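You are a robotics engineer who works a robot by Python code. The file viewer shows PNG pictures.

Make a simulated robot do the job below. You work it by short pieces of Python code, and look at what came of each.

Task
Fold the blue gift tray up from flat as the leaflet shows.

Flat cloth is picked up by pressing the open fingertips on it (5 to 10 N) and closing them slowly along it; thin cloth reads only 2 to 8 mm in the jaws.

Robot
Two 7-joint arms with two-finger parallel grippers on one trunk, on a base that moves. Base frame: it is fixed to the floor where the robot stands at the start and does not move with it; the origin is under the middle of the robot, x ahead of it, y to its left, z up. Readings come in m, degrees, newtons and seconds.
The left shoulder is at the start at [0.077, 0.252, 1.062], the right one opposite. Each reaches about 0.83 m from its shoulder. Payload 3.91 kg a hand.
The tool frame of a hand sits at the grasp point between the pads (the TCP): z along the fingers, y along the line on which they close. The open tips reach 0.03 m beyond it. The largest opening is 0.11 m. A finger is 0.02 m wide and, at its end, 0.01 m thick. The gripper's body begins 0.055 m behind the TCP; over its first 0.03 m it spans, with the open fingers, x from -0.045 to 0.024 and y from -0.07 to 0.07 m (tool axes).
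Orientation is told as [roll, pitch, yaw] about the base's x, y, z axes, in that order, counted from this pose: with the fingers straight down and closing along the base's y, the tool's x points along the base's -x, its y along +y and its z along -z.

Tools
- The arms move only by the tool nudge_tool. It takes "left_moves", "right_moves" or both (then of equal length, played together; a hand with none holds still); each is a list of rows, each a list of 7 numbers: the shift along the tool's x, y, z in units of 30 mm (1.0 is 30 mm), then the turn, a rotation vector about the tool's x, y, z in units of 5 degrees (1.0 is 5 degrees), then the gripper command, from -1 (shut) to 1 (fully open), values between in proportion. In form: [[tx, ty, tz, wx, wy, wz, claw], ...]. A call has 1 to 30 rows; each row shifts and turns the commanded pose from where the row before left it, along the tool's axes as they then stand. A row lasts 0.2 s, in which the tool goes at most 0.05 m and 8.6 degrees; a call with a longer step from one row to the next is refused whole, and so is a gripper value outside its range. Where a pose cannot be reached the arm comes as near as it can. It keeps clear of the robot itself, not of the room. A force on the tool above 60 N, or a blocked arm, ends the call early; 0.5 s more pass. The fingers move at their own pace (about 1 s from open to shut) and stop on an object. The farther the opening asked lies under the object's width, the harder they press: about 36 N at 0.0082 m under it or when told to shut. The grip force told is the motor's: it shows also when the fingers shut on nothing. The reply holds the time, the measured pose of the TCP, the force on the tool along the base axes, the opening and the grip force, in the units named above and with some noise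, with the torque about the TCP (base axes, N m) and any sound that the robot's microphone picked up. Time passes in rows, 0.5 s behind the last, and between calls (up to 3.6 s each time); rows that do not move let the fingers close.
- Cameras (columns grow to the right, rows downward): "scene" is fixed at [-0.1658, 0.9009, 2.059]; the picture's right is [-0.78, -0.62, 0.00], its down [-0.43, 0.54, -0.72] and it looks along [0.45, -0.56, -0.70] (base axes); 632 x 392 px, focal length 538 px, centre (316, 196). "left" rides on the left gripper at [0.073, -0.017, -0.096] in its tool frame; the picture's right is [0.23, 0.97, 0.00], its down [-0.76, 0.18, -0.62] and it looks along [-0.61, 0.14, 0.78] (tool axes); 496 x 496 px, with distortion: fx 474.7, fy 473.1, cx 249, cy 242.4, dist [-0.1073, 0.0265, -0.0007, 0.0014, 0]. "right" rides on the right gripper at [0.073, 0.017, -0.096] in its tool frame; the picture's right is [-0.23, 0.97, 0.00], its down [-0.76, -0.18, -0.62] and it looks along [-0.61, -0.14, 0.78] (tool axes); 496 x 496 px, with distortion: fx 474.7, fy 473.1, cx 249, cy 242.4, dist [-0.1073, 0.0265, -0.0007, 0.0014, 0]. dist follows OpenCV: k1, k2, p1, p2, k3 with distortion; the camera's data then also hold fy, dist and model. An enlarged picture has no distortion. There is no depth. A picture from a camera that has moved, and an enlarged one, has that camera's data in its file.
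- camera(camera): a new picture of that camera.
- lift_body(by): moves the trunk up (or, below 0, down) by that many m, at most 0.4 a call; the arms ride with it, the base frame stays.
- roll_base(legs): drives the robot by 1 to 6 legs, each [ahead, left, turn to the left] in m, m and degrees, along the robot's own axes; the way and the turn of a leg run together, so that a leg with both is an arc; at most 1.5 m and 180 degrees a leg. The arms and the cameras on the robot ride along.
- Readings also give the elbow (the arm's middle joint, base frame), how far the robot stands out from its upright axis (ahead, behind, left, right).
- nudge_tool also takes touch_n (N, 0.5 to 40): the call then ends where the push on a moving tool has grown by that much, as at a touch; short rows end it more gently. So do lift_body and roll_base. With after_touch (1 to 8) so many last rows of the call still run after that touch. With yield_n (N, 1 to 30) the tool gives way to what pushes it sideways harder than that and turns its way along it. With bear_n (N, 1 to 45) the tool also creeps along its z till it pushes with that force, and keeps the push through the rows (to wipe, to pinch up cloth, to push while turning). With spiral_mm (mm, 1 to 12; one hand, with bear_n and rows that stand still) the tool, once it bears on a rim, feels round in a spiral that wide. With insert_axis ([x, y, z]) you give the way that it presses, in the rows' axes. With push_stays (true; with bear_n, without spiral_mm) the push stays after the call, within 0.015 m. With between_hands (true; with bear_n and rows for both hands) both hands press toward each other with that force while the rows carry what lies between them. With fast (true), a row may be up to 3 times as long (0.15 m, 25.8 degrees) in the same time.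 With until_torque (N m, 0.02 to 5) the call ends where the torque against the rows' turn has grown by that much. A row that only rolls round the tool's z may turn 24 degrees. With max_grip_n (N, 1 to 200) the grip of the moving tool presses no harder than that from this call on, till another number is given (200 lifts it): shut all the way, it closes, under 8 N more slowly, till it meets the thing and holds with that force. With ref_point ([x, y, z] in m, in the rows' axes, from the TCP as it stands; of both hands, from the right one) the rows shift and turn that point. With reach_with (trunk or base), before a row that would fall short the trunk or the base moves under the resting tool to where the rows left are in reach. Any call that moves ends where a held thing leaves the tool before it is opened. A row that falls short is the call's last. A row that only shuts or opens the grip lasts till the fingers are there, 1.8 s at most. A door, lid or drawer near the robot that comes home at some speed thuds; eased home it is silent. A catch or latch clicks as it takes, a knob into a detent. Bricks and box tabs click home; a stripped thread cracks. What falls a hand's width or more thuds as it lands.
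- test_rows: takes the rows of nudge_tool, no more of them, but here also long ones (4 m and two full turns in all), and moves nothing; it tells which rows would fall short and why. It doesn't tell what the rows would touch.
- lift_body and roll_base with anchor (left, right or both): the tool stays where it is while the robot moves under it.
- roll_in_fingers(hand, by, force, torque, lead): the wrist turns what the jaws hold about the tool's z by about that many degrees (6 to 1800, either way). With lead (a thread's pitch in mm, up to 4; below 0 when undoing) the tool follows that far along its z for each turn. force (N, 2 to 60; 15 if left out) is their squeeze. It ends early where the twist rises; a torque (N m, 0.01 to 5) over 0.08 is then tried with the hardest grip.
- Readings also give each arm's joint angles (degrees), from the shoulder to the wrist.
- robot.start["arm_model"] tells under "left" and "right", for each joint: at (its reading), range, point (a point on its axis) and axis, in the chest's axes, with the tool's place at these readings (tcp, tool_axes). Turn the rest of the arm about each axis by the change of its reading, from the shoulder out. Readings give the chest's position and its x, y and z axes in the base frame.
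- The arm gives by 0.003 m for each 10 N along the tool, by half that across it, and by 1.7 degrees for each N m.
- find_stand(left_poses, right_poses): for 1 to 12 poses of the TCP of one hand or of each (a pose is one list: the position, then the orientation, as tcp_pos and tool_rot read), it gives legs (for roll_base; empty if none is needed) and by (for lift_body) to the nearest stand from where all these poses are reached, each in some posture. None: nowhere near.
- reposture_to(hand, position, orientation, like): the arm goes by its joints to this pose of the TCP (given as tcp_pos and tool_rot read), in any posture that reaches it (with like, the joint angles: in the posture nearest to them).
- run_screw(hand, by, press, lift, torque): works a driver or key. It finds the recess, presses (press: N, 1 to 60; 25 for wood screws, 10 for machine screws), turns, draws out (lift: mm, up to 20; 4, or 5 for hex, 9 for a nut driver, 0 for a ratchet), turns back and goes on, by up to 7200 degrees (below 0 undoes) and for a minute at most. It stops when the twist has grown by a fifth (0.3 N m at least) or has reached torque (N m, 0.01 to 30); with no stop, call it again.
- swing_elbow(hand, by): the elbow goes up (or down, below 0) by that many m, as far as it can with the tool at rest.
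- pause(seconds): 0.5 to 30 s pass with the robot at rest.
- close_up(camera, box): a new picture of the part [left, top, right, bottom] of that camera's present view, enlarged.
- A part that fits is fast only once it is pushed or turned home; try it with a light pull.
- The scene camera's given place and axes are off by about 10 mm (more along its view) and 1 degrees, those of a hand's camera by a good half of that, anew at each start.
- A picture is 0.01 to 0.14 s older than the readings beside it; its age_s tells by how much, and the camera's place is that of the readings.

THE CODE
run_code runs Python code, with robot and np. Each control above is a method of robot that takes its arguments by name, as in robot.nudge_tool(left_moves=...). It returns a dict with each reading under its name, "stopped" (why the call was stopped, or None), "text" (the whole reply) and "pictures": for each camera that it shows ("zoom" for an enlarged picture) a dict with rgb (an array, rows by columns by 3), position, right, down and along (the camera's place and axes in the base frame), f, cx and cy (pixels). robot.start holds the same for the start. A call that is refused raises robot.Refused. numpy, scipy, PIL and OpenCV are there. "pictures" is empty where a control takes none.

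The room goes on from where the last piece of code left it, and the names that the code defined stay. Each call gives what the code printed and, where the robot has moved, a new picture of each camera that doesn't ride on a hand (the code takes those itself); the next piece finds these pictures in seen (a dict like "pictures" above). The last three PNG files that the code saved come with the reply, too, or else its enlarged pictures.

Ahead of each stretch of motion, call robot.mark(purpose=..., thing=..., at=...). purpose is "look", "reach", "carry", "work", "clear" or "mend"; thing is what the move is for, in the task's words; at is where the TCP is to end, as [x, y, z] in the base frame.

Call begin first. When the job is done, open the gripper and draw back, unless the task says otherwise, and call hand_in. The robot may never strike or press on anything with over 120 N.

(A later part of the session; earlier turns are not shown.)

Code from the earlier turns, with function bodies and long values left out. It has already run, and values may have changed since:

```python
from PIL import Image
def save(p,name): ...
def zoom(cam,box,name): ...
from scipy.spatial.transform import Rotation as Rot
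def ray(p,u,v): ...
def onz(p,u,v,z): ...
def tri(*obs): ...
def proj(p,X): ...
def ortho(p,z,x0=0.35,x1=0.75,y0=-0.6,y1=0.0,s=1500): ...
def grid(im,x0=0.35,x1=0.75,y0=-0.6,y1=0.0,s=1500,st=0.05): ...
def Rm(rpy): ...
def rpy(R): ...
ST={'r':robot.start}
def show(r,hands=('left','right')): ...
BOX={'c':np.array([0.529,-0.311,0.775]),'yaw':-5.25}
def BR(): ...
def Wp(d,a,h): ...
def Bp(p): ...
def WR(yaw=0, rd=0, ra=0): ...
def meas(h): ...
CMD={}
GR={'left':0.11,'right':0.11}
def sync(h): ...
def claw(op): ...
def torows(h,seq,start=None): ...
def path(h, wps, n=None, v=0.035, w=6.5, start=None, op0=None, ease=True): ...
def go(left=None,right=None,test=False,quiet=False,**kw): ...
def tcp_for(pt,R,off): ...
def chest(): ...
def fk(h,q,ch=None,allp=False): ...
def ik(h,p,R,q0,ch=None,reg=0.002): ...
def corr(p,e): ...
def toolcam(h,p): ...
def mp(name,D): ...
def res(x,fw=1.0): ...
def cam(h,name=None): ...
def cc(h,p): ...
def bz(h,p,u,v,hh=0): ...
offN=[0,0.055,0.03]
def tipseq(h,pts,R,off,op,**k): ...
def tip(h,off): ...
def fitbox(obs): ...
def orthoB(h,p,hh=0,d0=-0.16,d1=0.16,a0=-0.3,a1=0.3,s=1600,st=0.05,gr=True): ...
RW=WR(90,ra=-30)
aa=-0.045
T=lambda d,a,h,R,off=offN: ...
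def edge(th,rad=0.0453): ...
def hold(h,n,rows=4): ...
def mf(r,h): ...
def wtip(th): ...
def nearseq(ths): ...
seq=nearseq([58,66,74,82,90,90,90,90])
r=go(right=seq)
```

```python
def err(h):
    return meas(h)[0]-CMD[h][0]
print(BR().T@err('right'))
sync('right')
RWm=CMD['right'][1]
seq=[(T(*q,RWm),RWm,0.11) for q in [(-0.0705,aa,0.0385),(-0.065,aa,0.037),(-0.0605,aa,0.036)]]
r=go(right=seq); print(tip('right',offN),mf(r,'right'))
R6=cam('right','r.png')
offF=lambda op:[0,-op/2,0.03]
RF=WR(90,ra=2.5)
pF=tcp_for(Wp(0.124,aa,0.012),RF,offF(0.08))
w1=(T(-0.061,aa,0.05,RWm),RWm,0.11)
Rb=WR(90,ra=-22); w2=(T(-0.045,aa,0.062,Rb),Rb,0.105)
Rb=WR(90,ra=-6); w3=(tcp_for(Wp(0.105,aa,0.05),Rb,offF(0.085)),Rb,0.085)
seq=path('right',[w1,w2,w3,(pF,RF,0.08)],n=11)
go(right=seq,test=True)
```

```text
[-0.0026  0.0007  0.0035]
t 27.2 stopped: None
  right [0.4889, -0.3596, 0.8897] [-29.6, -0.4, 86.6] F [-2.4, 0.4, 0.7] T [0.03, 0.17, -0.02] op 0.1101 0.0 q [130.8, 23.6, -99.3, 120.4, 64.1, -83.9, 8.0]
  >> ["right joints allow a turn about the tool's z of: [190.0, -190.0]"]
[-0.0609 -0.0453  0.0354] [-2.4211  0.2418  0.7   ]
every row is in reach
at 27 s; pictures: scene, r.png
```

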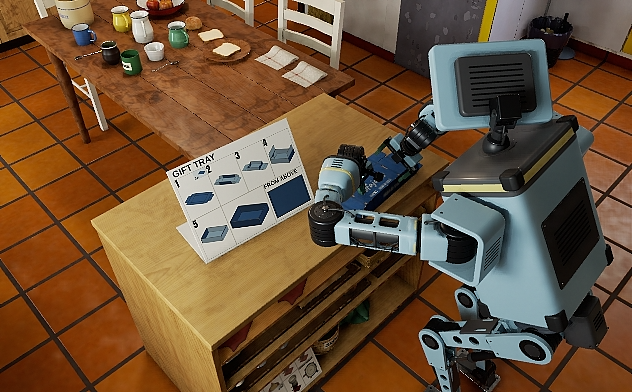

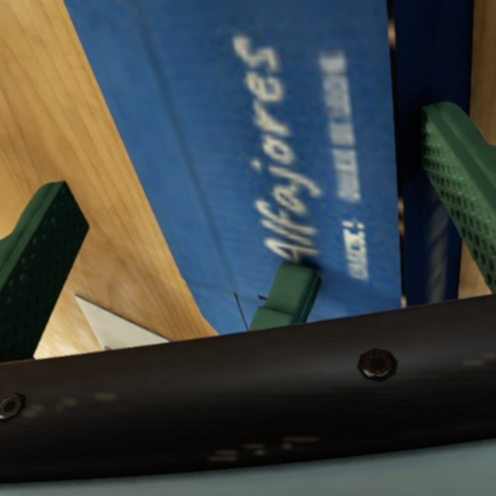

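```python
def wallang(h,p,u,v,side=-1,rad=0.0453,hh=0.0):
    # angle of a long wall whose top edge is seen at (u,v)
    o,dr=ray(cc(h,p),u,v); o=Bp(o); dr=BR().T@dr
    oo=np.array([o[0]-side*0.0702,o[2]-hh]); dd=np.array([dr[0],dr[2]])
    a_=dd@dd;b_=2*oo@dd;c_=oo@oo-rad**2; disc=b_*b_-4*a_*c_
    if disc<0: return None
    out=[]
    for sg in (-1,1):
        t=(-b_+sg*np.sqrt(disc))/(2*a_); q=oo+t*dd; out.append((round(float(np.degrees(np.arctan2(q[1],side*q[0]))),1),round(float(o[1]+t*dr[1]),3)))
    return out
print('loaded',wallang('right',R6,388,30),wallang('right',R6,400,280))
robot.mark(purpose='reach',thing='blue gift tray (far long wall)',at=list(pF))
r=go(right=seq[:4]); print(tip('right',offN))
R7=cam('right','r.png')
SZ=zoom('scene',[350,140,450,215],'z1.png')
```

```text
loaded [(110.9, -0.078), (-146.2, -0.056)] [(110.2, 0.011), (-145.1, 0.084)]
t 28.6 stopped: None
  right [0.5171, -0.3627, 0.9106] [-20.9, 0.0, 86.5] F [0.0, 0.2, 0.2] T [0.01, -0.03, 0.05] op 0.1033 0.1 q [131.6, 22.9, -95.9, 109.5, 76.5, -83.4, -3.9]
  >> ["right joints allow a turn about the tool's z of: [190.0, -170.0]"]
[-0.0402 -0.0469  0.062 ]
5.23 times; it has an f, cx and cy of its own
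at 29 s; pictures: scene, r.png, z1.png
```

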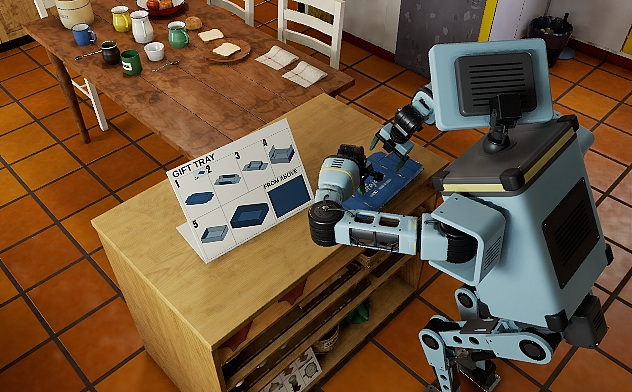

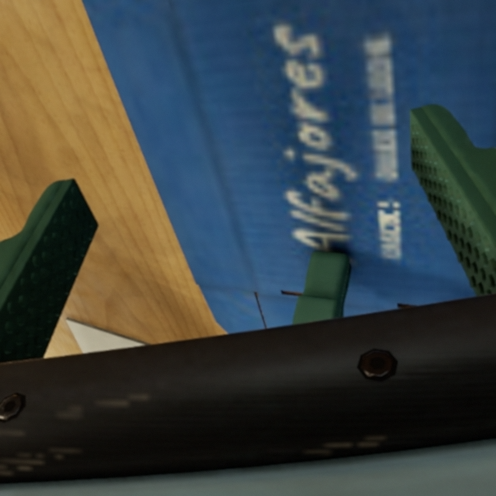

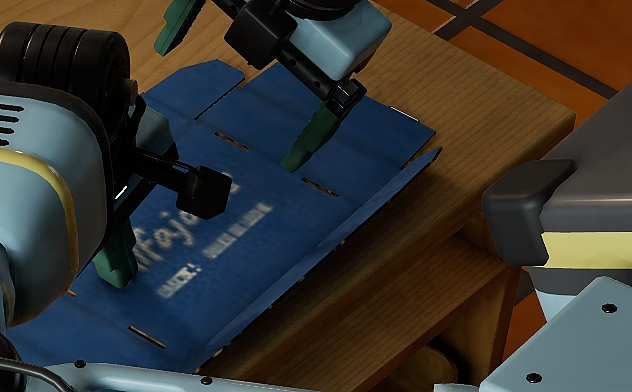

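```python
SZ2=zoom('scene',[380,160,430,210],'z1.png')
print(wallang('scene',SZ,340,243),wallang('scene',SZ,244,333),wallang('scene',SZ,400,190))
g=R7['rgb'].astype(float); br=g[...,2]-g[...,0]
for v in (10,60,110,160,200,250):
    row=br[v,60:220]; i=np.argmax((row>0)&(np.arange(160)>(0 if v<170 else 60))); u=60+i-1+row[i-1]/(row[i-1]-row[i]); print(v,u,bz('right',R7,u,v))
```

```text
7.84 times; it has an f, cx and cy of its own
[(51.7, -0.024), (-108.8, -0.101)] [(48.5, 0.083), (-105.4, 0.014)] [(51.8, -0.093), (-108.8, -0.174)]
10 85.70731707317073 [ 0.1175 -0.0864  0.    ]
60 105.07692307692308 [ 0.1176 -0.0611  0.    ]
110 125.12820512820512 [ 0.1173 -0.033   0.    ]
160 145.23076923076923 [ 0.1171 -0.0014  0.    ]
200 161.5609756097561 [0.1169 0.0271 0.    ]
250 181.9047619047619 [0.1168 0.068  0.    ]
at 29 s; pictures: z1.png
```

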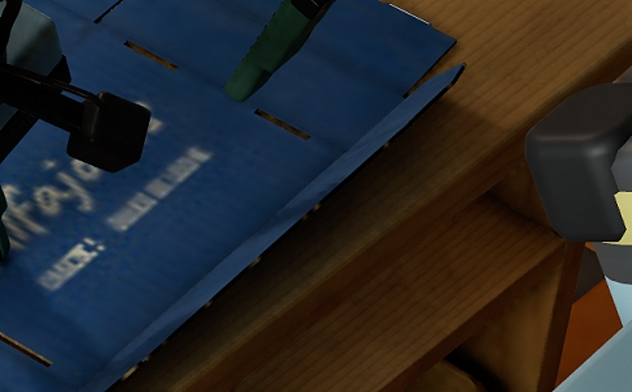

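```python
r=go(right=seq[4:]); print(tip('right',offF(0.08)))
R8=cam('right','r.png')
g=R8['rgb'].astype(float); br=g[...,2]-g[...,0]
for v in (10,50,90,130):
    row=br[v,20:260]; i=np.argmax((row>0)); u=20+i-1+row[i-1]/(row[i-1]-row[i]); print(v,u,bz('right',R8,u,v))
SZ=zoom('scene',[350,130,450,215],'z1.png')
```

```text
t 30.5 stopped: None
  right [0.602, -0.3672, 0.8428] [2.2, -0.2, 86.2] F [0.9, 0.4, 0.3] T [0.02, -0.02, 0.0] op 0.084 0.3 q [121.4, 10.8, -93.7, 67.2, 92.6, -87.2, -35.3]
  >> ["right joints allow a turn about the tool's z of: [210.0, -130.0]"]
[ 0.1243 -0.0455  0.0103]
10 89.75 [ 0.1148 -0.098   0.    ]
50 100.71794871794872 [ 0.1161 -0.0869  0.    ]
90 116.85365853658537 [ 0.1161 -0.0744  0.    ]
130 133.3421052631579 [ 0.1161 -0.0606  0.    ]
4.61 times; it has an f, cx and cy of its own
at 30 s; pictures: scene, r.png, z1.png
```

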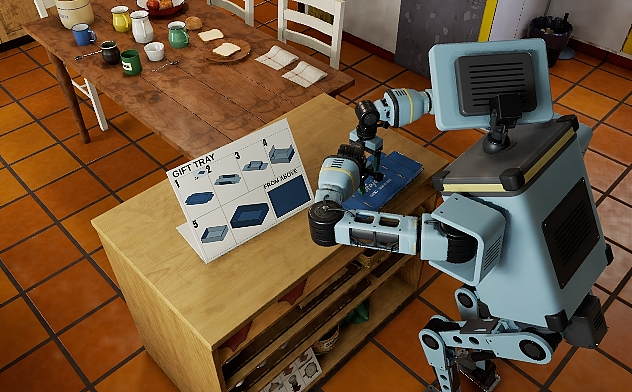

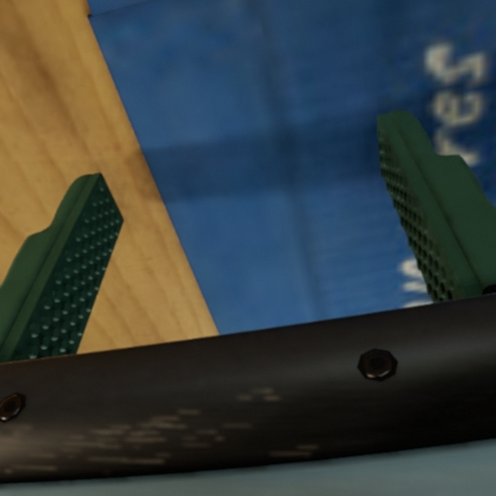

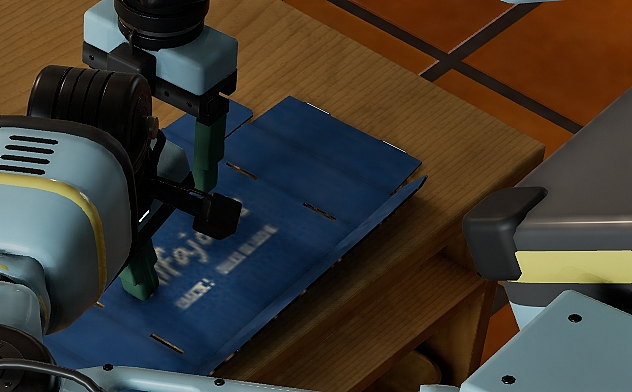

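```python
robot.mark(purpose='work',thing='blue gift tray (hold the base panel down)',at=list(meas('left')[0]))
r=hold('left',35); sync('right'); 
op=r['right_opening']; print(op,tip('right',offF(op)))
RFm=RF
robot.mark(purpose='reach',thing='blue gift tray (far long wall)',at=list(tcp_for(Wp(0.116,aa,-0.002),RF,offF(op))))
t0=tip('right',offF(op))
seq=[(tcp_for(Wp(t0[0]+(0.121-t0[0])*min(1,(i+1)/4),aa,t0[2]-0.002*(i+1)),RF,offF(op)),RF,0.08) for i in range(10)]
r=go(right=seq,touch_n=2.5); op=r['right_opening']; print(op,tip('right',offF(op)),mf(r,'right'))
R9=cam('right','r.png')
```

```text
t 31.4 stopped: None
  left [0.537, -0.2449, 0.8312] [-20.5, -0.8, -5.1] F [-0.5, 4.1, 36.1] T [0.06, 0.13, -0.04] op 0.0 28.4 q [114.7, 32.8, -88.9, 99.6, -88.9, 68.9, -114.6]
  >> ["left joints allow a turn about the tool's z of: [50.0, -280.0]"]
0.0802 [ 0.124  -0.0455  0.0108]
t 33.5 stopped: stopped in row 8 (right hand): the force on the tool changed by as much as was asked; the commanded pose now lies on the row's line, as far along as the tool got
  right [0.599, -0.3674, 0.8324] [2.7, 0.1, 86.2] F [0.0, -0.3, 0.1] T [-0.01, 0.01, -0.05] op 0.0802 0.1 q [121.8, 10.8, -95.7, 67.6, 93.9, -85.9, -35.0]
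  >> ["right joints allow a turn about the tool's z of: [210.0, -130.0]", "stopped in row 8 (right hand): the force on the tool changed by as much as was asked; the commanded pose now lies on the row's line, as far along as the tool got"]
0.0802 [ 0.1211 -0.0461 -0.0005] [ 0.0197 -0.2994  0.1   ]
at 34 s; pictures: scene, r.png
```

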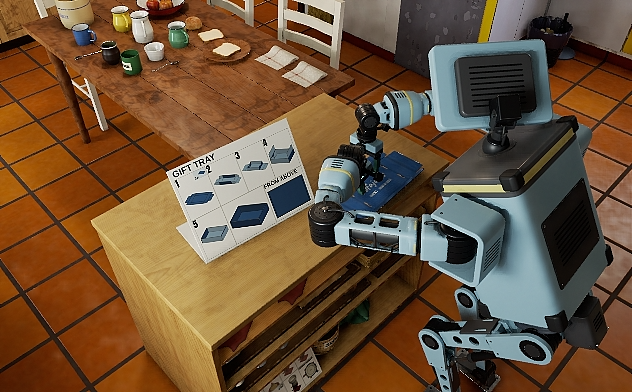

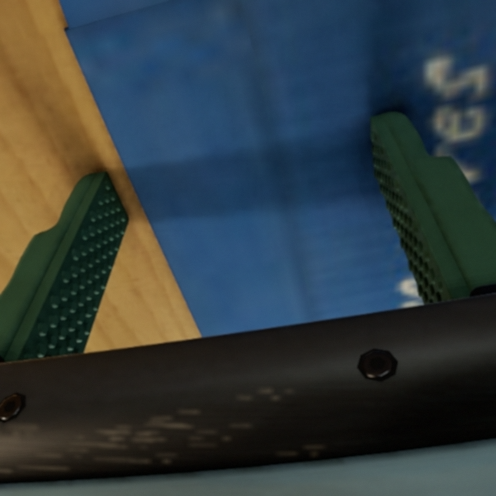

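```python
def rel(h,steps,op=None,**kw):
    # steps: successive shifts in the box frame (m)
    p,R=CMD[h]; seq=[]
    for s_ in steps:
        p=p+BR()@np.array(s_,float); seq.append((p,R,GR[h] if op is None else op))
    r=go(**{h:seq},quiet=True,**kw)
    return r
def rep(r,h,off):
    o='left' if h=='right' else 'right'
    print(r['clock'],r['stopped'],'tip',tip(h,off),'F',mf(r,h).round(1),'T',(BR().T@np.array(r[h+'_torque'])).round(2),'op',r[h+'_opening'],r[h+'_finger_force'],'| other F',mf(r,o).round(1),Bp(r[o+'_tcp_pos']))
    ex=[l for l in r['text'].split('\n') if any(k in l.lower() for k in ['sound','click','heard','thud','crack','short'])]
    if ex: print(ex)
r=rel('right',[(-0.002,0,0)]*3+[(-0.0015,0,0)]+[(0,0,0)]*3); rep(r,'right',offF(0.0802))
R9=cam('right','r.png')
```

```text
35.0 None tip [ 0.1149 -0.0449  0.0003] F [ 2.8  0.3 -0.1] T [-0.   -0.12 -0.02] op 0.0807 1.5 | other F [-1.7  3.7 35.7] [0.0126 0.0722 0.0302]
at 35 s; pictures: scene, r.png
```

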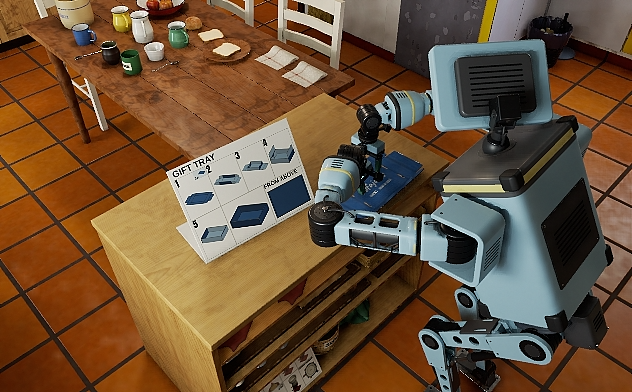

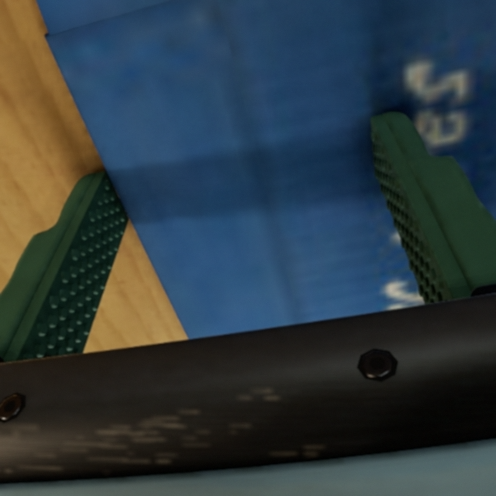

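```python
robot.mark(purpose='work',thing='blue gift tray (fold the far long wall up)',at=list(tcp_for(Wp(0.05,aa,0.03),RF,offF(0.08))))
r=rel('right',[(0,0,-0.002),(-0.0015,0,0),(-0.0015,0,0)]+[(0,0,0)]*3); rep(r,'right',offF(r['right_opening']))
R9=cam('right','r.png')
```

```text
36.3 None tip [ 0.114  -0.0463  0.0004] F [7.9 0.3 2.1] T [-0.02 -0.29 -0.01] op 0.0813 3.7 | other F [-1.5  3.6 35.6] [0.0126 0.0722 0.0302]
at 36 s; pictures: scene, r.png
```

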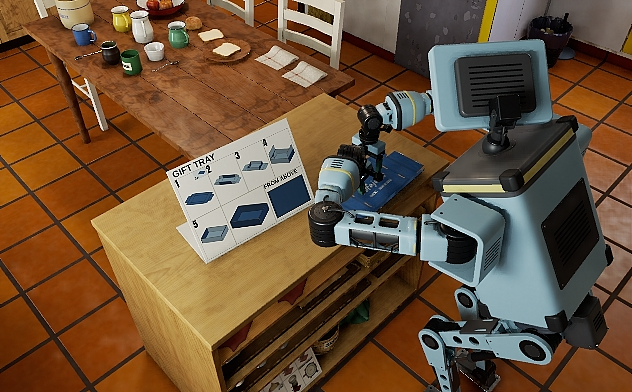

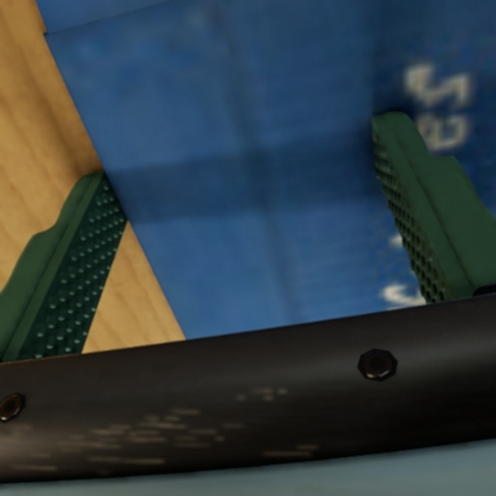

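```python
r=rel('right',[(0,0,0.0015),(-0.0002,0,0.0015),(-0.0002,0,0.0015),(-0.0003,0,0.002)]+[(0,0,0)]*2); rep(r,'right',offF(r['right_opening']))
R9=cam('right','r.png')
```

```text
38.2 None tip [ 0.1102 -0.0454  0.0028] F [-0.   0.2 -0.1] T [ 0.   -0.01 -0.01] op 0.0803 0.1 | other F [-0.6  3.5 35.1] [0.0126 0.0722 0.0302]
at 38 s; pictures: scene, r.png
```

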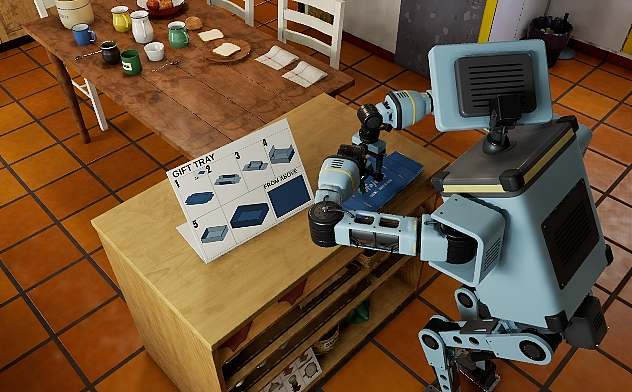

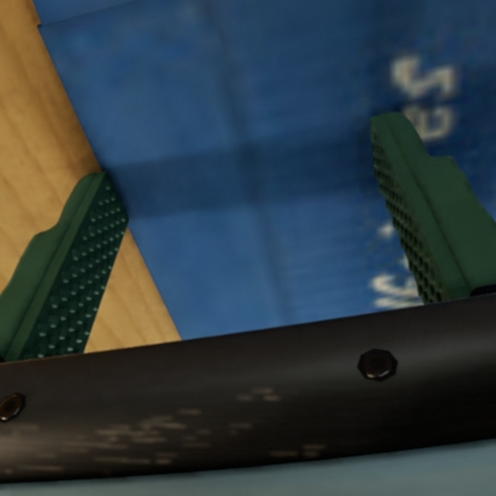

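```python
sync('right')
RV=WR(90,ra=-2); offn=lambda op:[0,op/2,0.03]
def foldtip(th,rr=0.035,side=-1,th_=0.002):
    t=np.radians(th); return side*(0.0702+rr*np.cos(t)+th_*np.sin(t)), 0.001+rr*np.sin(t)-th_*np.cos(t)
TN=lambda d,h,op=0.08,R=RV,a=aa:(tcp_for(Wp(d,a,h),R,offn(op)),R,op)
wp=[TN(0.02,0.03),TN(-0.06,0.056),TN(-0.104,0.052),TN(-0.108,0.030)]
seq=path('right',wp,v=0.028)
print(len(seq))
robot.mark(purpose='mend',thing='blue gift tray (near long wall sprang back)',at=list(seq[-1][0]))
r=go(right=seq); rep(r,'right',offn(0.08))
R10=cam('right','r.png')
```

```text
8
t 40.6 stopped: None
  right [0.4491, -0.3567, 0.8615] [-2.0, 0.0, 86.4] F [-0.4, -0.7, -0.2] T [0.0, 0.02, 0.0] op 0.0803 0.0 q [125.7, 23.1, -95.5, 110.9, 89.6, -84.8, -4.0]
  >> ["right joints allow a turn about the tool's z of: [170.0, -160.0]"]
40.6 None tip [-0.1067 -0.0452  0.0291] F [-0.4 -0.7 -0.2] T [-0.    0.02  0.  ] op 0.0803 0.0 | other F [-1.7  4.2 35.5] [0.0126 0.0722 0.0302]
at 41 s; pictures: scene, r.png
```

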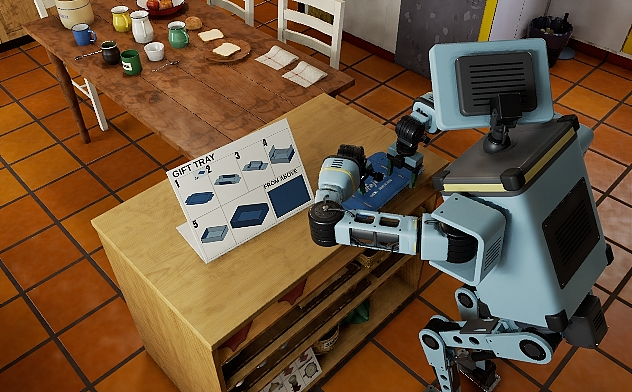

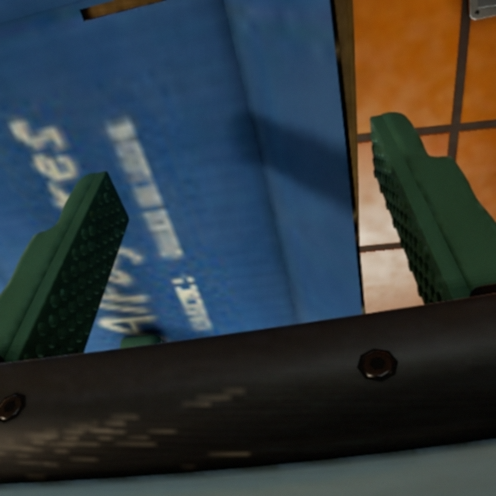

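```python
print(wallang('right',R10,333,30),wallang('right',R10,357,280), bz('right',R10,84,19))
seq=[TN(-0.097,0.030),TN(-0.085,0.031),TN(-0.073,0.034)]+[TN(*foldtip(t)) for t in (105,120,133,143,150,150,150)]
robot.mark(purpose='work',thing='blue gift tray (fold the near long wall up)',at=list(seq[-1][0]))
r=go(right=seq,quiet=True); rep(r,'right',offn(0.08)); print(foldtip(150))
R11=cam('right','r.png'); SZ=zoom('scene',[350,140,450,215],'z1.png')
```

```text
[(49.0, -0.083), (-41.7, -0.065)] [(52.0, 0.002), (-46.3, 0.07)] [-0.0252 -0.0942  0.    ]
42.9 None tip [-0.0408 -0.0466  0.0239] F [-4.1  0.1  5.1] T [-0.03  0.27 -0.01] op 0.0808 1.1 | other F [ 0.3  3.5 34.8] [0.0126 0.0722 0.0302]
(np.float64(-0.04088911086754464), np.float64(0.020232050807568878))
5.23 times; it has an f, cx and cy of its own
at 43 s; pictures: scene, r.png, z1.png
```

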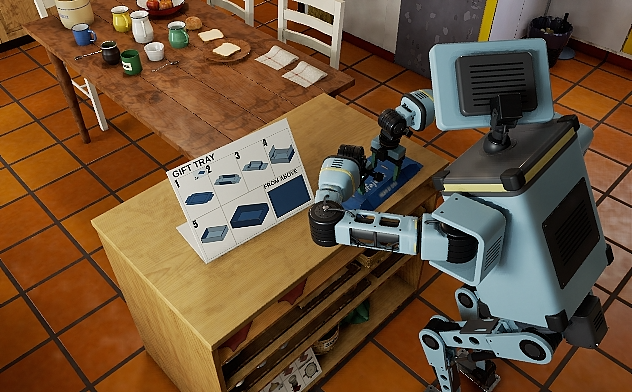

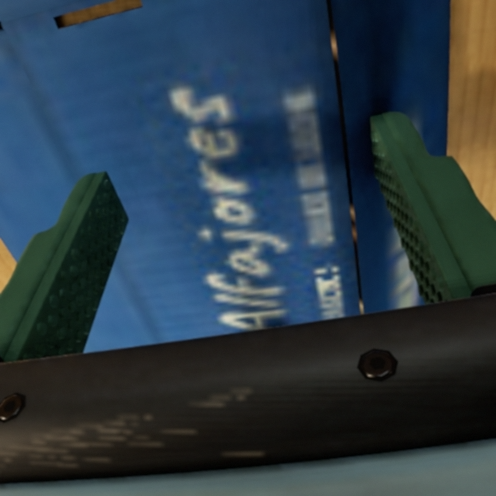

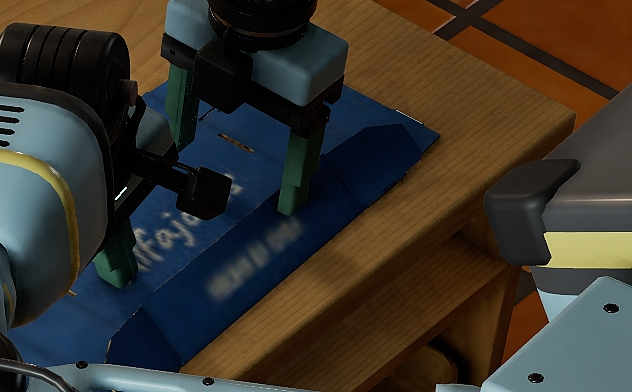

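```python
print(wallang('right',R11,329,40),wallang('right',R11,358,290), bz('right',R11,59,28))
r=robot.pause(seconds=1.5); ST['r']=r; rep(r,'right',offn(0.08))
seq=[TN(*foldtip(t)) for t in (138,122,105)]+[TN(-0.075,0.033),TN(-0.082,0.03)]+[TN(-0.082,0.03)]*2
r=go(right=seq,quiet=True); rep(r,'right',offn(0.08))
R12=cam('right','r.png'); SZ=zoom('scene',[350,140,450,215],'z1.png')
```

```text
[(149.7, -0.078), (-143.1, -0.063)] [(150.7, 0.017), (-144.5, 0.067)] [ 0.0494 -0.0934  0.    ]
44.9 None tip [-0.0405 -0.0464  0.0236] F [-2.7 -0.1  4.2] T [-0.03  0.2   0.  ] op 0.0807 1.3 | other F [ 0.   2.9 35. ] [0.0126 0.0722 0.0302]
46.3 None tip [-0.0809 -0.0446  0.0292] F [ 0.1 -0.  -0.3] T [ 0.01 -0.02  0.01] op 0.0805 0.1 | other F [-0.2  4.  35.3] [0.0126 0.0721 0.0302]
5.23 times; it has an f, cx and cy of its own
at 46 s; pictures: scene, r.png, z1.png
```

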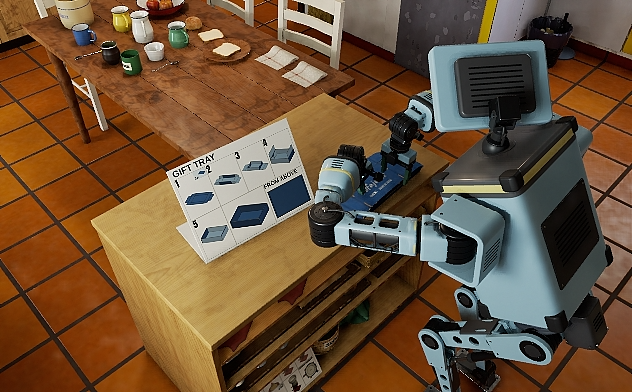

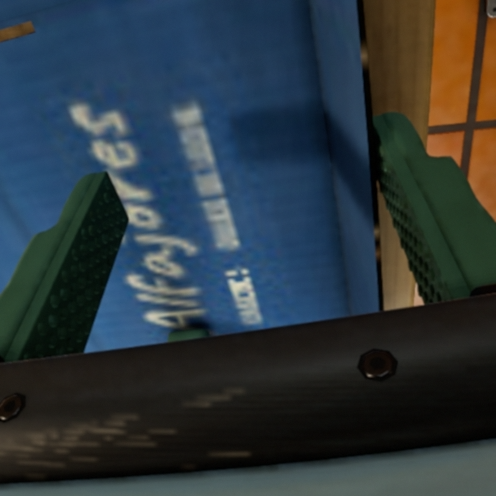

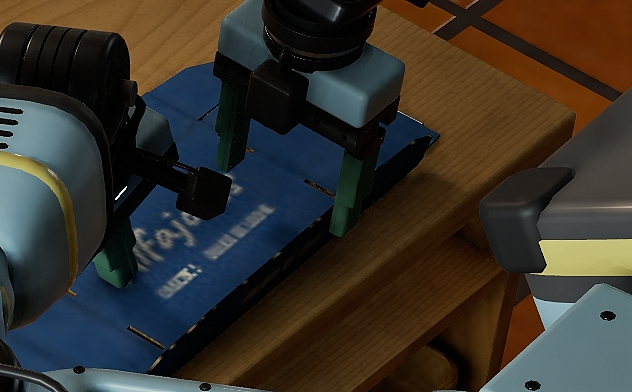

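```python
RZ=zoom('right',[270,0,430,160],'z1.png')
print(wallang('right',R12,357,20),wallang('right',R12,378,290), bz('right',R12,35,33))
SZ2=zoom('scene',[365,170,415,215],'z2.png')
```

```text
2.91 times; it has an f, cx and cy of its own
[(78.9, -0.085), (-66.6, -0.062)] [(79.4, 0.003), (-67.6, 0.092)] [ 0.0206 -0.0922  0.    ]
8.71 times; it has an f, cx and cy of its own
at 46 s; pictures: z1.png, z2.png
```

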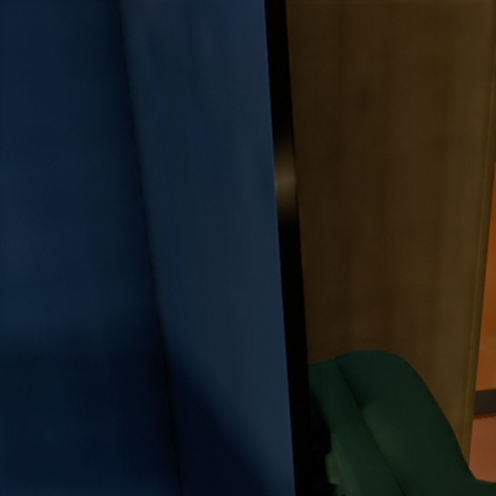

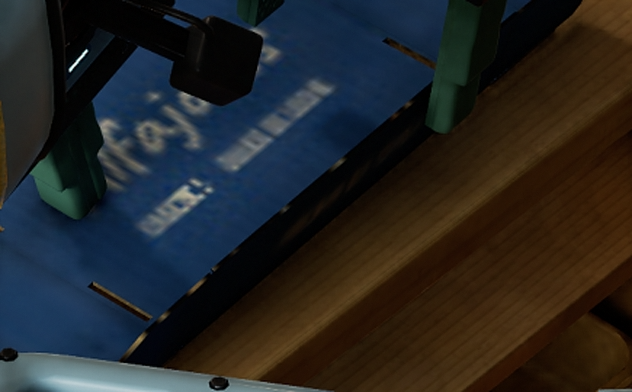

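```python
sync('right')
RP=WR(90,ra=-11)
tipP=Wp(-0.0718-0.018*np.tan(np.radians(11)),aa,0.018)
pP=tcp_for(tipP,RP,[0,0,0.03])
seqP=path('right',[(pP,RP,0.012)],n=4,ease=False)
seqP+=[(pP,RP,0.0)]*3
# planned turn about the moving centre of the blank
c0=BOX['c'].copy(); y0=BOX['yaw']
cT=Wp(-0.059,0,0); dyaw=-180-3.75
def spinpose(s,lift):
    ang=dyaw*s; Q=Rot.from_euler('z',ang,degrees=True).as_matrix()
    c=c0+(cT-c0)*min(1,s*1.6)
    return (c+Q@(pP-c0)+np.array([0,0,lift]),Q@RP,0.0)
n=27; u=np.arange(1,n+1)/n; u=0.7*u+0.3*(3*u*u-2*u**3)
seqS=[spinpose(s,0.012*min(1,s*12,(1-s)*8+0.0)) for s in u]
print(max(np.degrees(Rot.from_matrix(a[1].T@b[1]).magnitude()) for a,b in zip(seqS,seqS[1:])))
q=np.array(ST['r']['right_joint angles'])
for p,R,o in seqS[::3]+[seqS[-1]]:
    q,e=ik('right',p,R,q); print(Bp(p),q.round(0),round(e,2))
```

```text
7.824988568815732
[-0.0872 -0.0378  0.0514] [127.  22. -97. 119.  80. -85.  12.] 0.01
[-0.1035 -0.0108  0.0594] [127.  15. -96. 117.  83. -89.  33.] 0.0
[-0.112   0.0216  0.0594] [127.   7. -96. 111.  86. -93.  54.] 0.0
[-0.1085  0.0541  0.0594] [126.   1. -95. 101.  89. -95.  73.] 0.0
[-0.093   0.0794  0.0594] [125.  -4. -94.  90.  93. -96.  91.] 0.0
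[-0.0696  0.0918  0.0594] [124.  -7. -94.  80.  96. -97. 107.] 0.0
[-0.0351  0.0895  0.0594] [124.  -7. -93.  71.  98. -97. 120.] 0.0
[-0.0046  0.0751  0.0594] [123.  -5. -93.  65. 100. -95. 134.] 0.0
[0.0163 0.0541 0.0529] [122.  -2. -93.  64. 100. -93. 148.] 0.0
[0.0248 0.0396 0.0474] [122.   1. -93.  65. 101. -91. 156.] 0.0
at 46 s; pictures: none, as the robot has not moved
```

```python
robot.mark(purpose='reach',thing='blue gift tray (pinch the standing long wall)',at=list(pP))
r=go(right=seqP,max_grip_n=20); rep(r,'right',[0,0,0.03])
R13=cam('right','r.png')
def spinpose(s,lift):
    ang=dyaw*s; Q=Rot.from_euler('z',ang,degrees=True).as_matrix()
    c=c0+(cT-c0)*min(1,s*1.6)+BR()@np.array([0,-0.035*np.sin(np.pi*s),0])
    return (c+Q@(pP-c0)+np.array([0,0,lift]),Q@RP,0.0)
seqS=[spinpose(0,0)]*2+[spinpose(s,0.012*min(1,s*12,(1-s)*8+0.0)) for s in u]
sync('left'); pl,Rl=CMD['left']
pLo=tcp_for(Wp(-0.04,0.235,0.10),Rl,[0,0.01,0.03])
seqL=path('left',[(pl+[0,0.005,0.05],Rl,0.0),(pLo,Rl,0.0)],n=9)
go(left=seqL,right=seqS,test=True)
```

```text
t 50.5 stopped: None
  right [0.4372, -0.3561, 0.8493] [-11.2, -0.3, 86.2] F [2.4, 2.0, 0.1] T [0.16, -0.16, -0.17] op 0.0012 22.6 q [127.1, 23.6, -98.9, 119.3, 79.0, -82.4, 5.4]
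  >> ["right joints allow a turn about the tool's z of: [170.0, -180.0]"]
50.5 None tip [-0.0739 -0.0452  0.0189] F [2.3 1.3 0. ] T [ 0.17 -0.15 -0.17] op 0.0012 22.6 | other F [-1.2  3.5 35.8] [0.0126 0.0721 0.0302]
every row is in reach
at 51 s; pictures: scene, r.png
```

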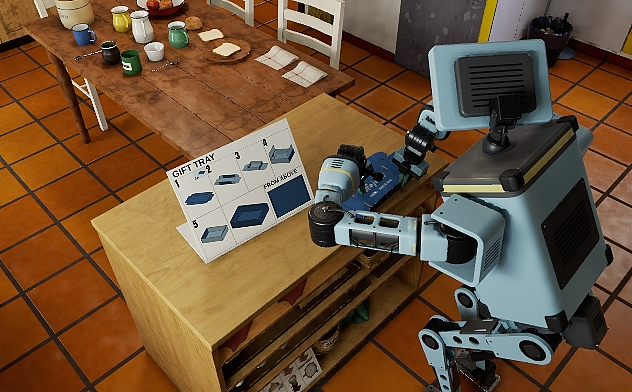

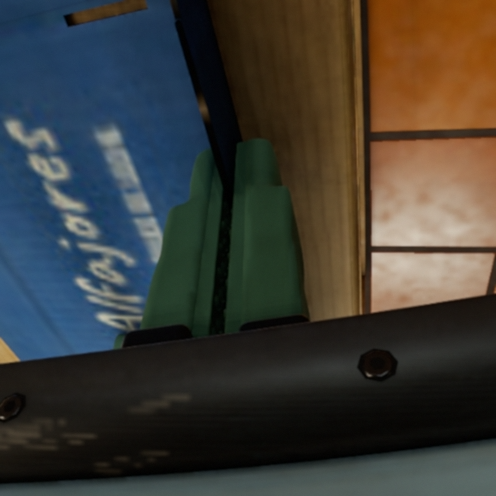

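```python
seqS=[spinpose(0,0.002),spinpose(0,0.004)]+[spinpose(s,0.004+0.012*min(1,s*12,(1-s)*8+0.0)) for s in u]
robot.mark(purpose='carry',thing='blue gift tray (turn it so the flat long wall overhangs)',at=list(seqS[-1][0]))
r=go(left=seqL,right=seqS[:15]); rep(r,'right',[0,0,0.03])
R13=cam('right','r.png'); SZ=zoom('scene',[320,120,460,230],'z1.png')
```

```text
t 54.5 stopped: None
  left [0.4955, -0.0777, 0.9175] [-20.0, -0.1, -5.2] F [0.8, -0.1, 0.0] T [-0.04, -0.03, 0.03] op 0.0 28.0 q [120.6, 61.5, -81.5, 116.6, -76.3, 80.1, -124.9]
  right [0.4304, -0.2669, 0.8667] [-10.7, 0.1, -1.7] F [0.0, 0.5, 0.6] T [0.02, 0.01, 0.04] op 0.0012 21.5 q [125.8, 2.1, -94.7, 97.7, 93.2, -95.8, 91.5]
  >> ["left joints allow a turn about the tool's z of: [40.0, -300.0]", "right joints allow a turn about the tool's z of: [80.0, -260.0]"]
54.5 None tip [-0.0922  0.0377  0.0362] F [-0.   0.5  0.6] T [0.02 0.01 0.04] op 0.0012 21.5 | other F [ 0.8 -0.   0. ] [-0.0398  0.2363  0.1165]
3.56 times; it has an f, cx and cy of its own
at 55 s; pictures: scene, r.png, z1.png
```

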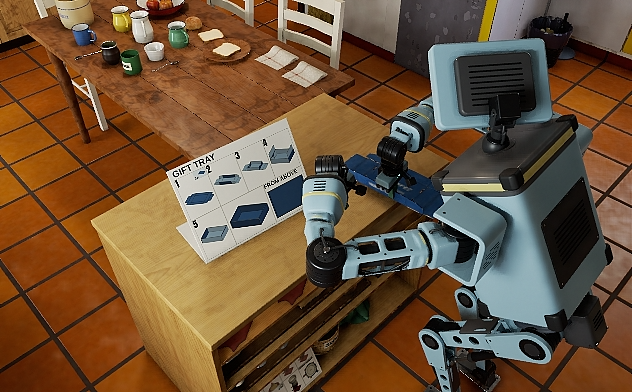

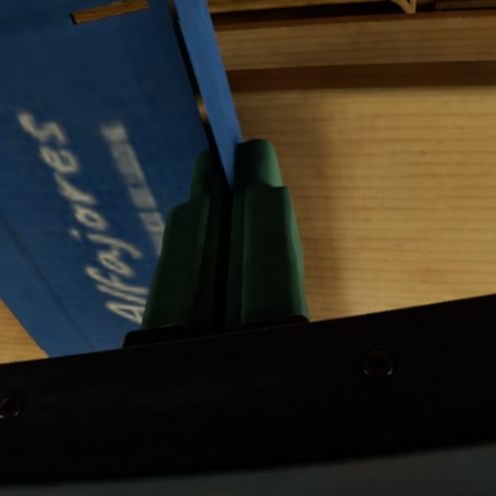

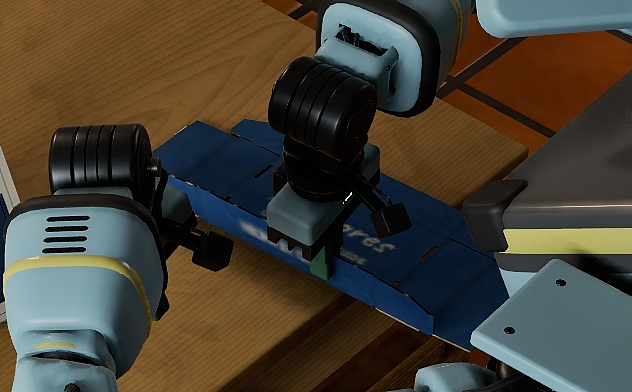

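```python
rest=seqS[15:]
rest[-1]=spinpose(1,0.001)
r=go(right=rest+[rest[-1]]*2); rep(r,'right',[0,0,0.03])
R14=cam('right','r.png'); SZ=zoom('scene',[320,120,460,230],'z1.png'); L6=cam('left','l.png')
```

```text
t 57.9 stopped: None
  right [0.5468, -0.2786, 0.8502] [-11.4, 0.1, -97.8] F [-0.6, 0.4, -0.1] T [-0.02, 0.01, 0.03] op 0.0012 22.2 q [122.7, 1.2, -94.4, 65.9, 102.5, -90.6, 156.7]
  >> ["right joints allow a turn about the tool's z of: [30.0, -330.0]"]
57.9 None tip [0.0187 0.0397 0.0198] F [ 0.  -0.4 -0.1] T [-0.02  0.01  0.03] op 0.0012 22.2 | other F [0.2 0.2 0.4] [-0.04    0.2362  0.1168]
3.56 times; it has an f, cx and cy of its own
at 58 s; pictures: scene, r.png, z1.png, l.png
```

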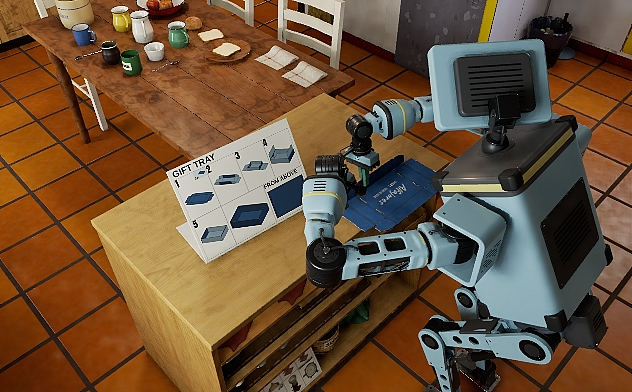

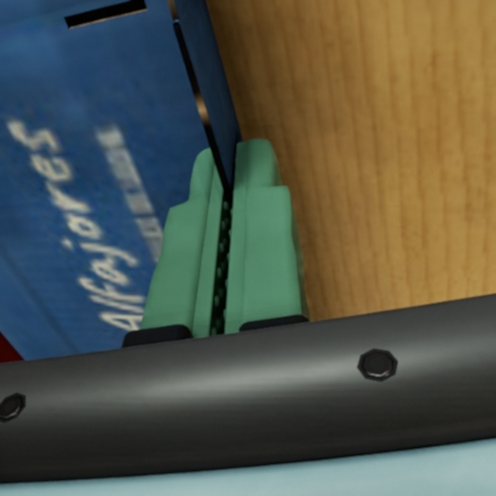

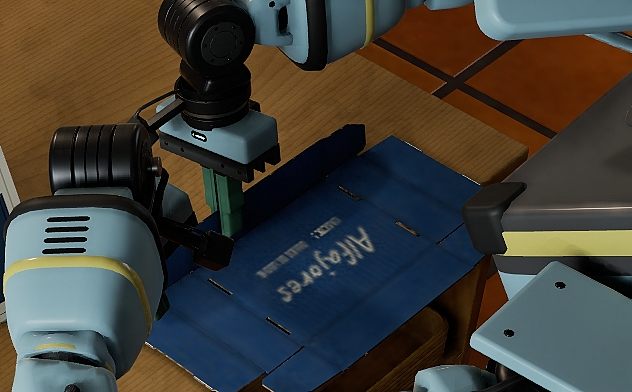

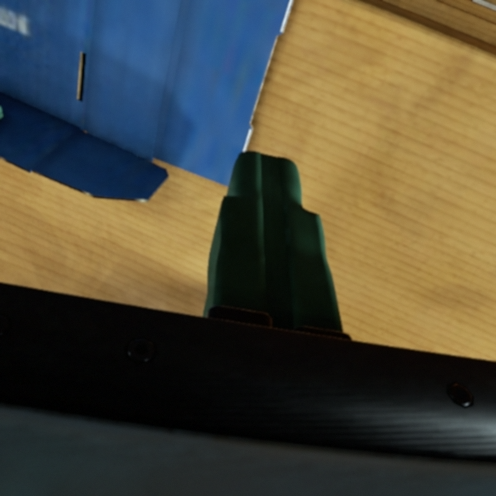

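```python
BOX['c']=cT.copy(); BOX['yaw']=y0-3.75
print(bz('right',R14,65,15),bz('right',R14,68,27),bz('right',R14,146,8))
LZ=zoom('left',[40,20,280,220],'z1.png')
SZ2=zoom('scene',[345,155,435,235],'z2.png')
for uv in [(206,279),(232,293),(265,318),(290,333),(339,186),(359,199),(396,221),(419,235),(391,136),(264,379)]: print(uv,bz('scene',SZ,*uv))
print(bz('left',L6,81,52),bz('left',L6,80,100),bz('left',L6,245,150),bz('left',L6,281,33))
```

```text
[0.0223 0.0959 0.    ] [0.0216 0.0922 0.    ] [0.0503 0.0922 0.    ]
1.98 times; it has an f, cx and cy of its own
4.90 times; it has an f, cx and cy of its own
(206, 279) [0.0555 0.0965 0.    ]
(232, 293) [0.0254 0.0934 0.    ]
(265, 318) [-0.0186  0.0968  0.    ]
(290, 333) [-0.0477  0.0953  0.    ]
(339, 186) [ 0.0519 -0.0991  0.    ]
(359, 199) [ 0.0253 -0.0978  0.    ]
(396, 221) [-0.0209 -0.0978  0.    ]
(419, 235) [-0.0494 -0.0974  0.    ]
(391, 136) [ 0.064  -0.1988  0.    ]
(264, 379) [-0.069   0.1569  0.    ]
[0.0258 0.0939 0.    ] [0.0543 0.0955 0.    ] [0.0425 0.1993 0.    ] [-0.0208  0.1994  0.    ]
at 58 s; pictures: z1.png, z2.png
```

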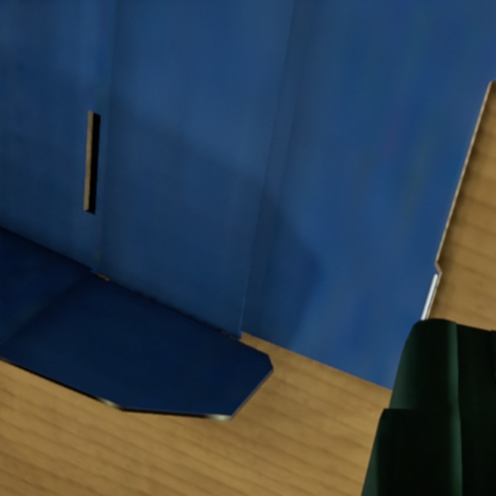

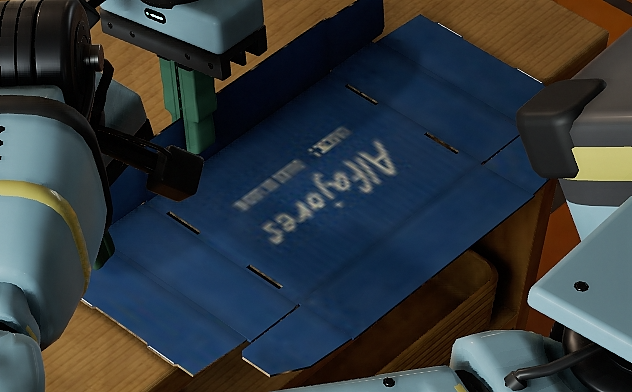

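```python
BOX['c']=Wp(0.0015,-0.001,0)
sync('right'); pr,Rr=CMD['right']
offS=[-0.01,0,0.03]; a2=-0.06; RW2=WR(0,ra=-25)
TS=lambda d,h,R=RW2,a=a2,op=0.02:(tcp_for(Wp(d,a,h),R,offS),R,op)
up=pr-Rr[:,2]*0.04
seqR=[(pr,Rr,0.02),(pr,Rr,0.02)]+path('right',[(up,Rr,0.02),(Wp(0.0,-0.03,0.095),WR(-50,ra=0),0.02),TS(-0.115,0.04,WR(-10,ra=-20)),TS(-0.127,0.005),TS(-0.122,-0.014)],op0=0.02,w=7.2,v=0.03)
RL=WR(0,rd=-20)
pLh=tcp_for(Wp(0.003,0.072,0.005),RL,[0,0.01,0.03])
seqL=[(*CMD['left'],0.0)]*8+path('left',[(tcp_for(Wp(-0.005,0.11,0.05),RL,[0,0.01,0.03]),RL,0.0),(pLh,RL,0.0)],n=len(seqR)-8)
print(len(seqR))
go(left=seqL,right=seqR,test=True)
q=np.array(ST['r']['right_joint angles'])
for p,R,o in seqR[::3]+[seqR[-1]]:
    q,e=ik('right',p,R,q); print(Bp(p),q.round(0),round(e,2))
```

```text
21
right hand would fall short: row 19 (row 19: joint 4 at its end (1 is at the shoulder); short by 0.02 m and 5.0 degrees; the last pose is in reach with the trunk moved by 0.05 m; with reach_with the robot looks for a place from which the rows are in reach)
[0.0793 0.0456 0.0492] [123.   1. -94.  66. 103. -91. 157.] 0.0
[0.0871 0.0457 0.0871] [126.   0. -92.  63. 105. -94. 155.] 0.0
[0.0691 0.0231 0.0928] [127.   7. -92.  76. 101. -92. 147.] 0.0
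[ 0.0162 -0.0226  0.0949] [128.  18. -92. 101.  97. -90. 140.] 0.0
[-0.047  -0.0417  0.0913] [130.  22. -93. 120.  90. -89. 137.] 0.0
[-0.1133 -0.0549  0.0759] [131.  19. -96. 137.  80. -91. 139.] 0.0
[-0.1464 -0.0597  0.0426] [ 130.   12. -104.  144.   68.  -93.  139.] 4.19
[-0.1437 -0.06    0.009 ] [ 127.   11. -112.  144.   59.  -93.  138.] 0.0
at 58 s; pictures: scene
```

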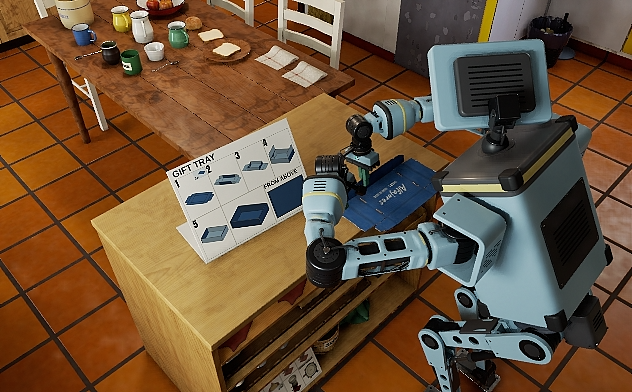

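```python
seq=[(pr,Rr,0.02)]*2+path('right',[(pr-Rr[:,2]*0.043,Rr,0.02)],n=3,op0=0.02)
robot.mark(purpose='clear',thing='blue gift tray (let go of the wall)',at=list(seq[-1][0]))
r=go(right=seq,max_grip_n=200); 
robot.mark(purpose='reach',thing='blue gift tray (second long wall)',at=list(seq[-1][0]+np.array([-0.055,0.005,0])))
r=robot.roll_base(legs=[[-0.055,0,0]]); show(r); sync('left'); sync('right'); print(r['robot x, y, heading'])
R15=cam('right','r.png'); L7=cam('left','l.png'); SZ=zoom('scene',[320,120,460,240],'z1.png')
```

```text
t 59.6 stopped: None
  right [0.5553, -0.2789, 0.8932] [-11.4, 0.1, -97.8] F [-0.1, 0.1, -0.5] T [-0.03, -0.03, 0.01] op 0.0205 0.0 q [125.9, 0.3, -91.6, 62.9, 104.1, -94.9, 155.3]
  >> ["right joints allow a turn about the tool's z of: [20.0, -320.0]"]
t 61.1 stopped: None
  left [0.4394, -0.0737, 0.9165] [-20.0, 0.0, -5.2] F [0.5, -0.2, 0.1] T [0.01, 0.02, 0.0] op 0.0 27.9 q [120.9, 61.5, -81.2, 116.7, -76.1, 80.4, -124.8]
  right [0.5004, -0.2748, 0.8911] [-11.4, 0.1, -97.8] F [0.3, 0.4, 0.0] T [-0.01, 0.04, -0.01] op 0.0205 0.1 q [125.8, 0.3, -91.6, 63.0, 104.1, -94.9, 155.4]
[-0.0428, -0.2643, -5.5]
3.27 times; it has an f, cx and cy of its own
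at 61 s; pictures: scene, r.png, l.png, z1.png
```

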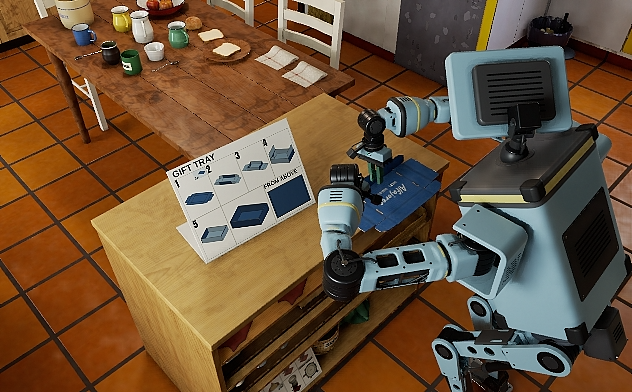

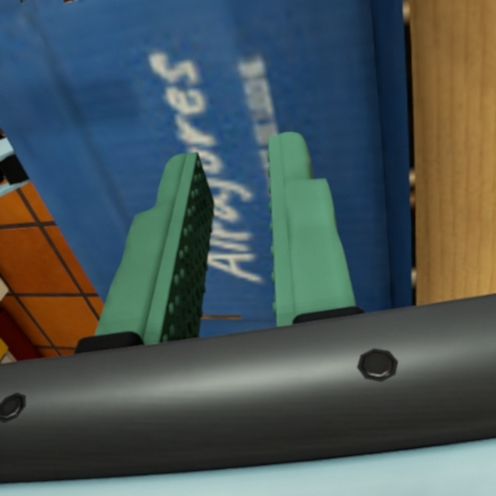

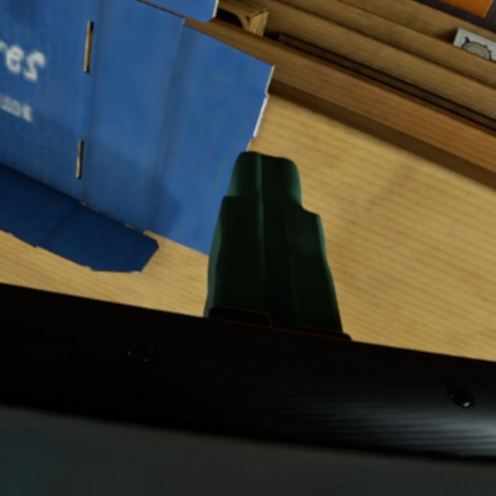

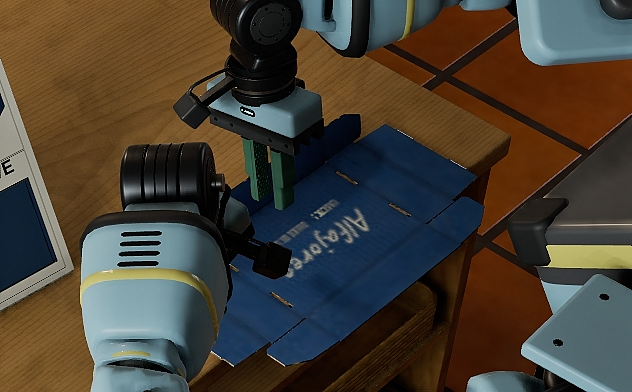

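```python
print('far wall',wallang('right',R15,404,60,side=1),wallang('right',R15,411,240,side=1))
print('near edge',bz('right',R15,1,133),bz('right',R15,96,322))
for uv in [(274,65),(91,21),(87,72),(81,140),(78,178),(270,90),(490,186)]: print(uv,bz('left',L7,*uv))
for uv in [(386,124),(476,177),(335,171),(411,215)]: print(uv,bz('scene',SZ,*uv))
seqR=path('right',[(Wp(-0.02,-0.025,0.088),WR(-50,ra=0),0.02),TS(-0.115,0.04,WR(-10,ra=-20)),TS(-0.129,0.005),TS(-0.124,-0.014)],op0=0.02,w=7.2,v=0.03)
seqL=[(*CMD['left'],0.0)]*5+path('left',[(tcp_for(Wp(-0.01,0.11,0.05),RL,[0,0.01,0.03]),RL,0.0),(pLh,RL,0.0)],n=len(seqR)-5)
print(len(seqR))
go(left=seqL,right=seqR,test=True)
```

```text
far wall [(83.0, 0.066), (-79.4, 0.034)] [(82.8, -0.0), (-79.0, -0.076)]
near edge [-0.1176  0.045   0.    ] [-0.1319 -0.1014  0.    ]
(274, 65) [-0.062   0.1988  0.    ]
(91, 21) [-0.0492  0.0972  0.    ]
(87, 72) [-0.0206  0.0973  0.    ]
(81, 140) [0.0236 0.0965 0.    ]
(78, 178) [0.0522 0.096  0.    ]
(270, 90) [-0.0498  0.2006  0.    ]
(490, 186) [-0.0488  0.3149  0.    ]
(386, 124) [ 0.0624 -0.1998  0.    ]
(476, 177) [-0.0632 -0.1972  0.    ]
(335, 171) [ 0.0516 -0.0958  0.    ]
(411, 215) [-0.0509 -0.0975  0.    ]
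18
every row is in reach
at 61 s; pictures: scene
```

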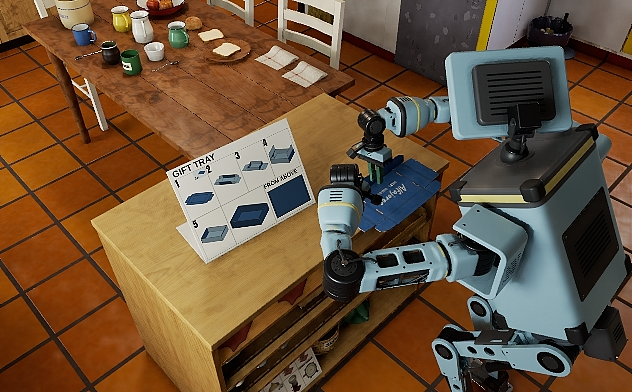

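```python
g=R15['rgb'].astype(float); br=g[...,2]-g[...,0]
for v in (200,220,240,260,280):
    row=br[v,20:120]; i=np.argmax((row>10)); u=20+i; print(v,u,bz('right',R15,u,v))
Image.fromarray(orthoB('scene',SZ)).save('o1.png')
```

```text
200 43 [-0.1154  0.0024  0.    ]
220 54 [-0.1159 -0.0118  0.    ]
240 66 [-0.1158 -0.0269  0.    ]
260 78 [-0.1157 -0.043   0.    ]
280 90 [-0.1157 -0.0603  0.    ]
at 61 s; pictures: o1.png
```

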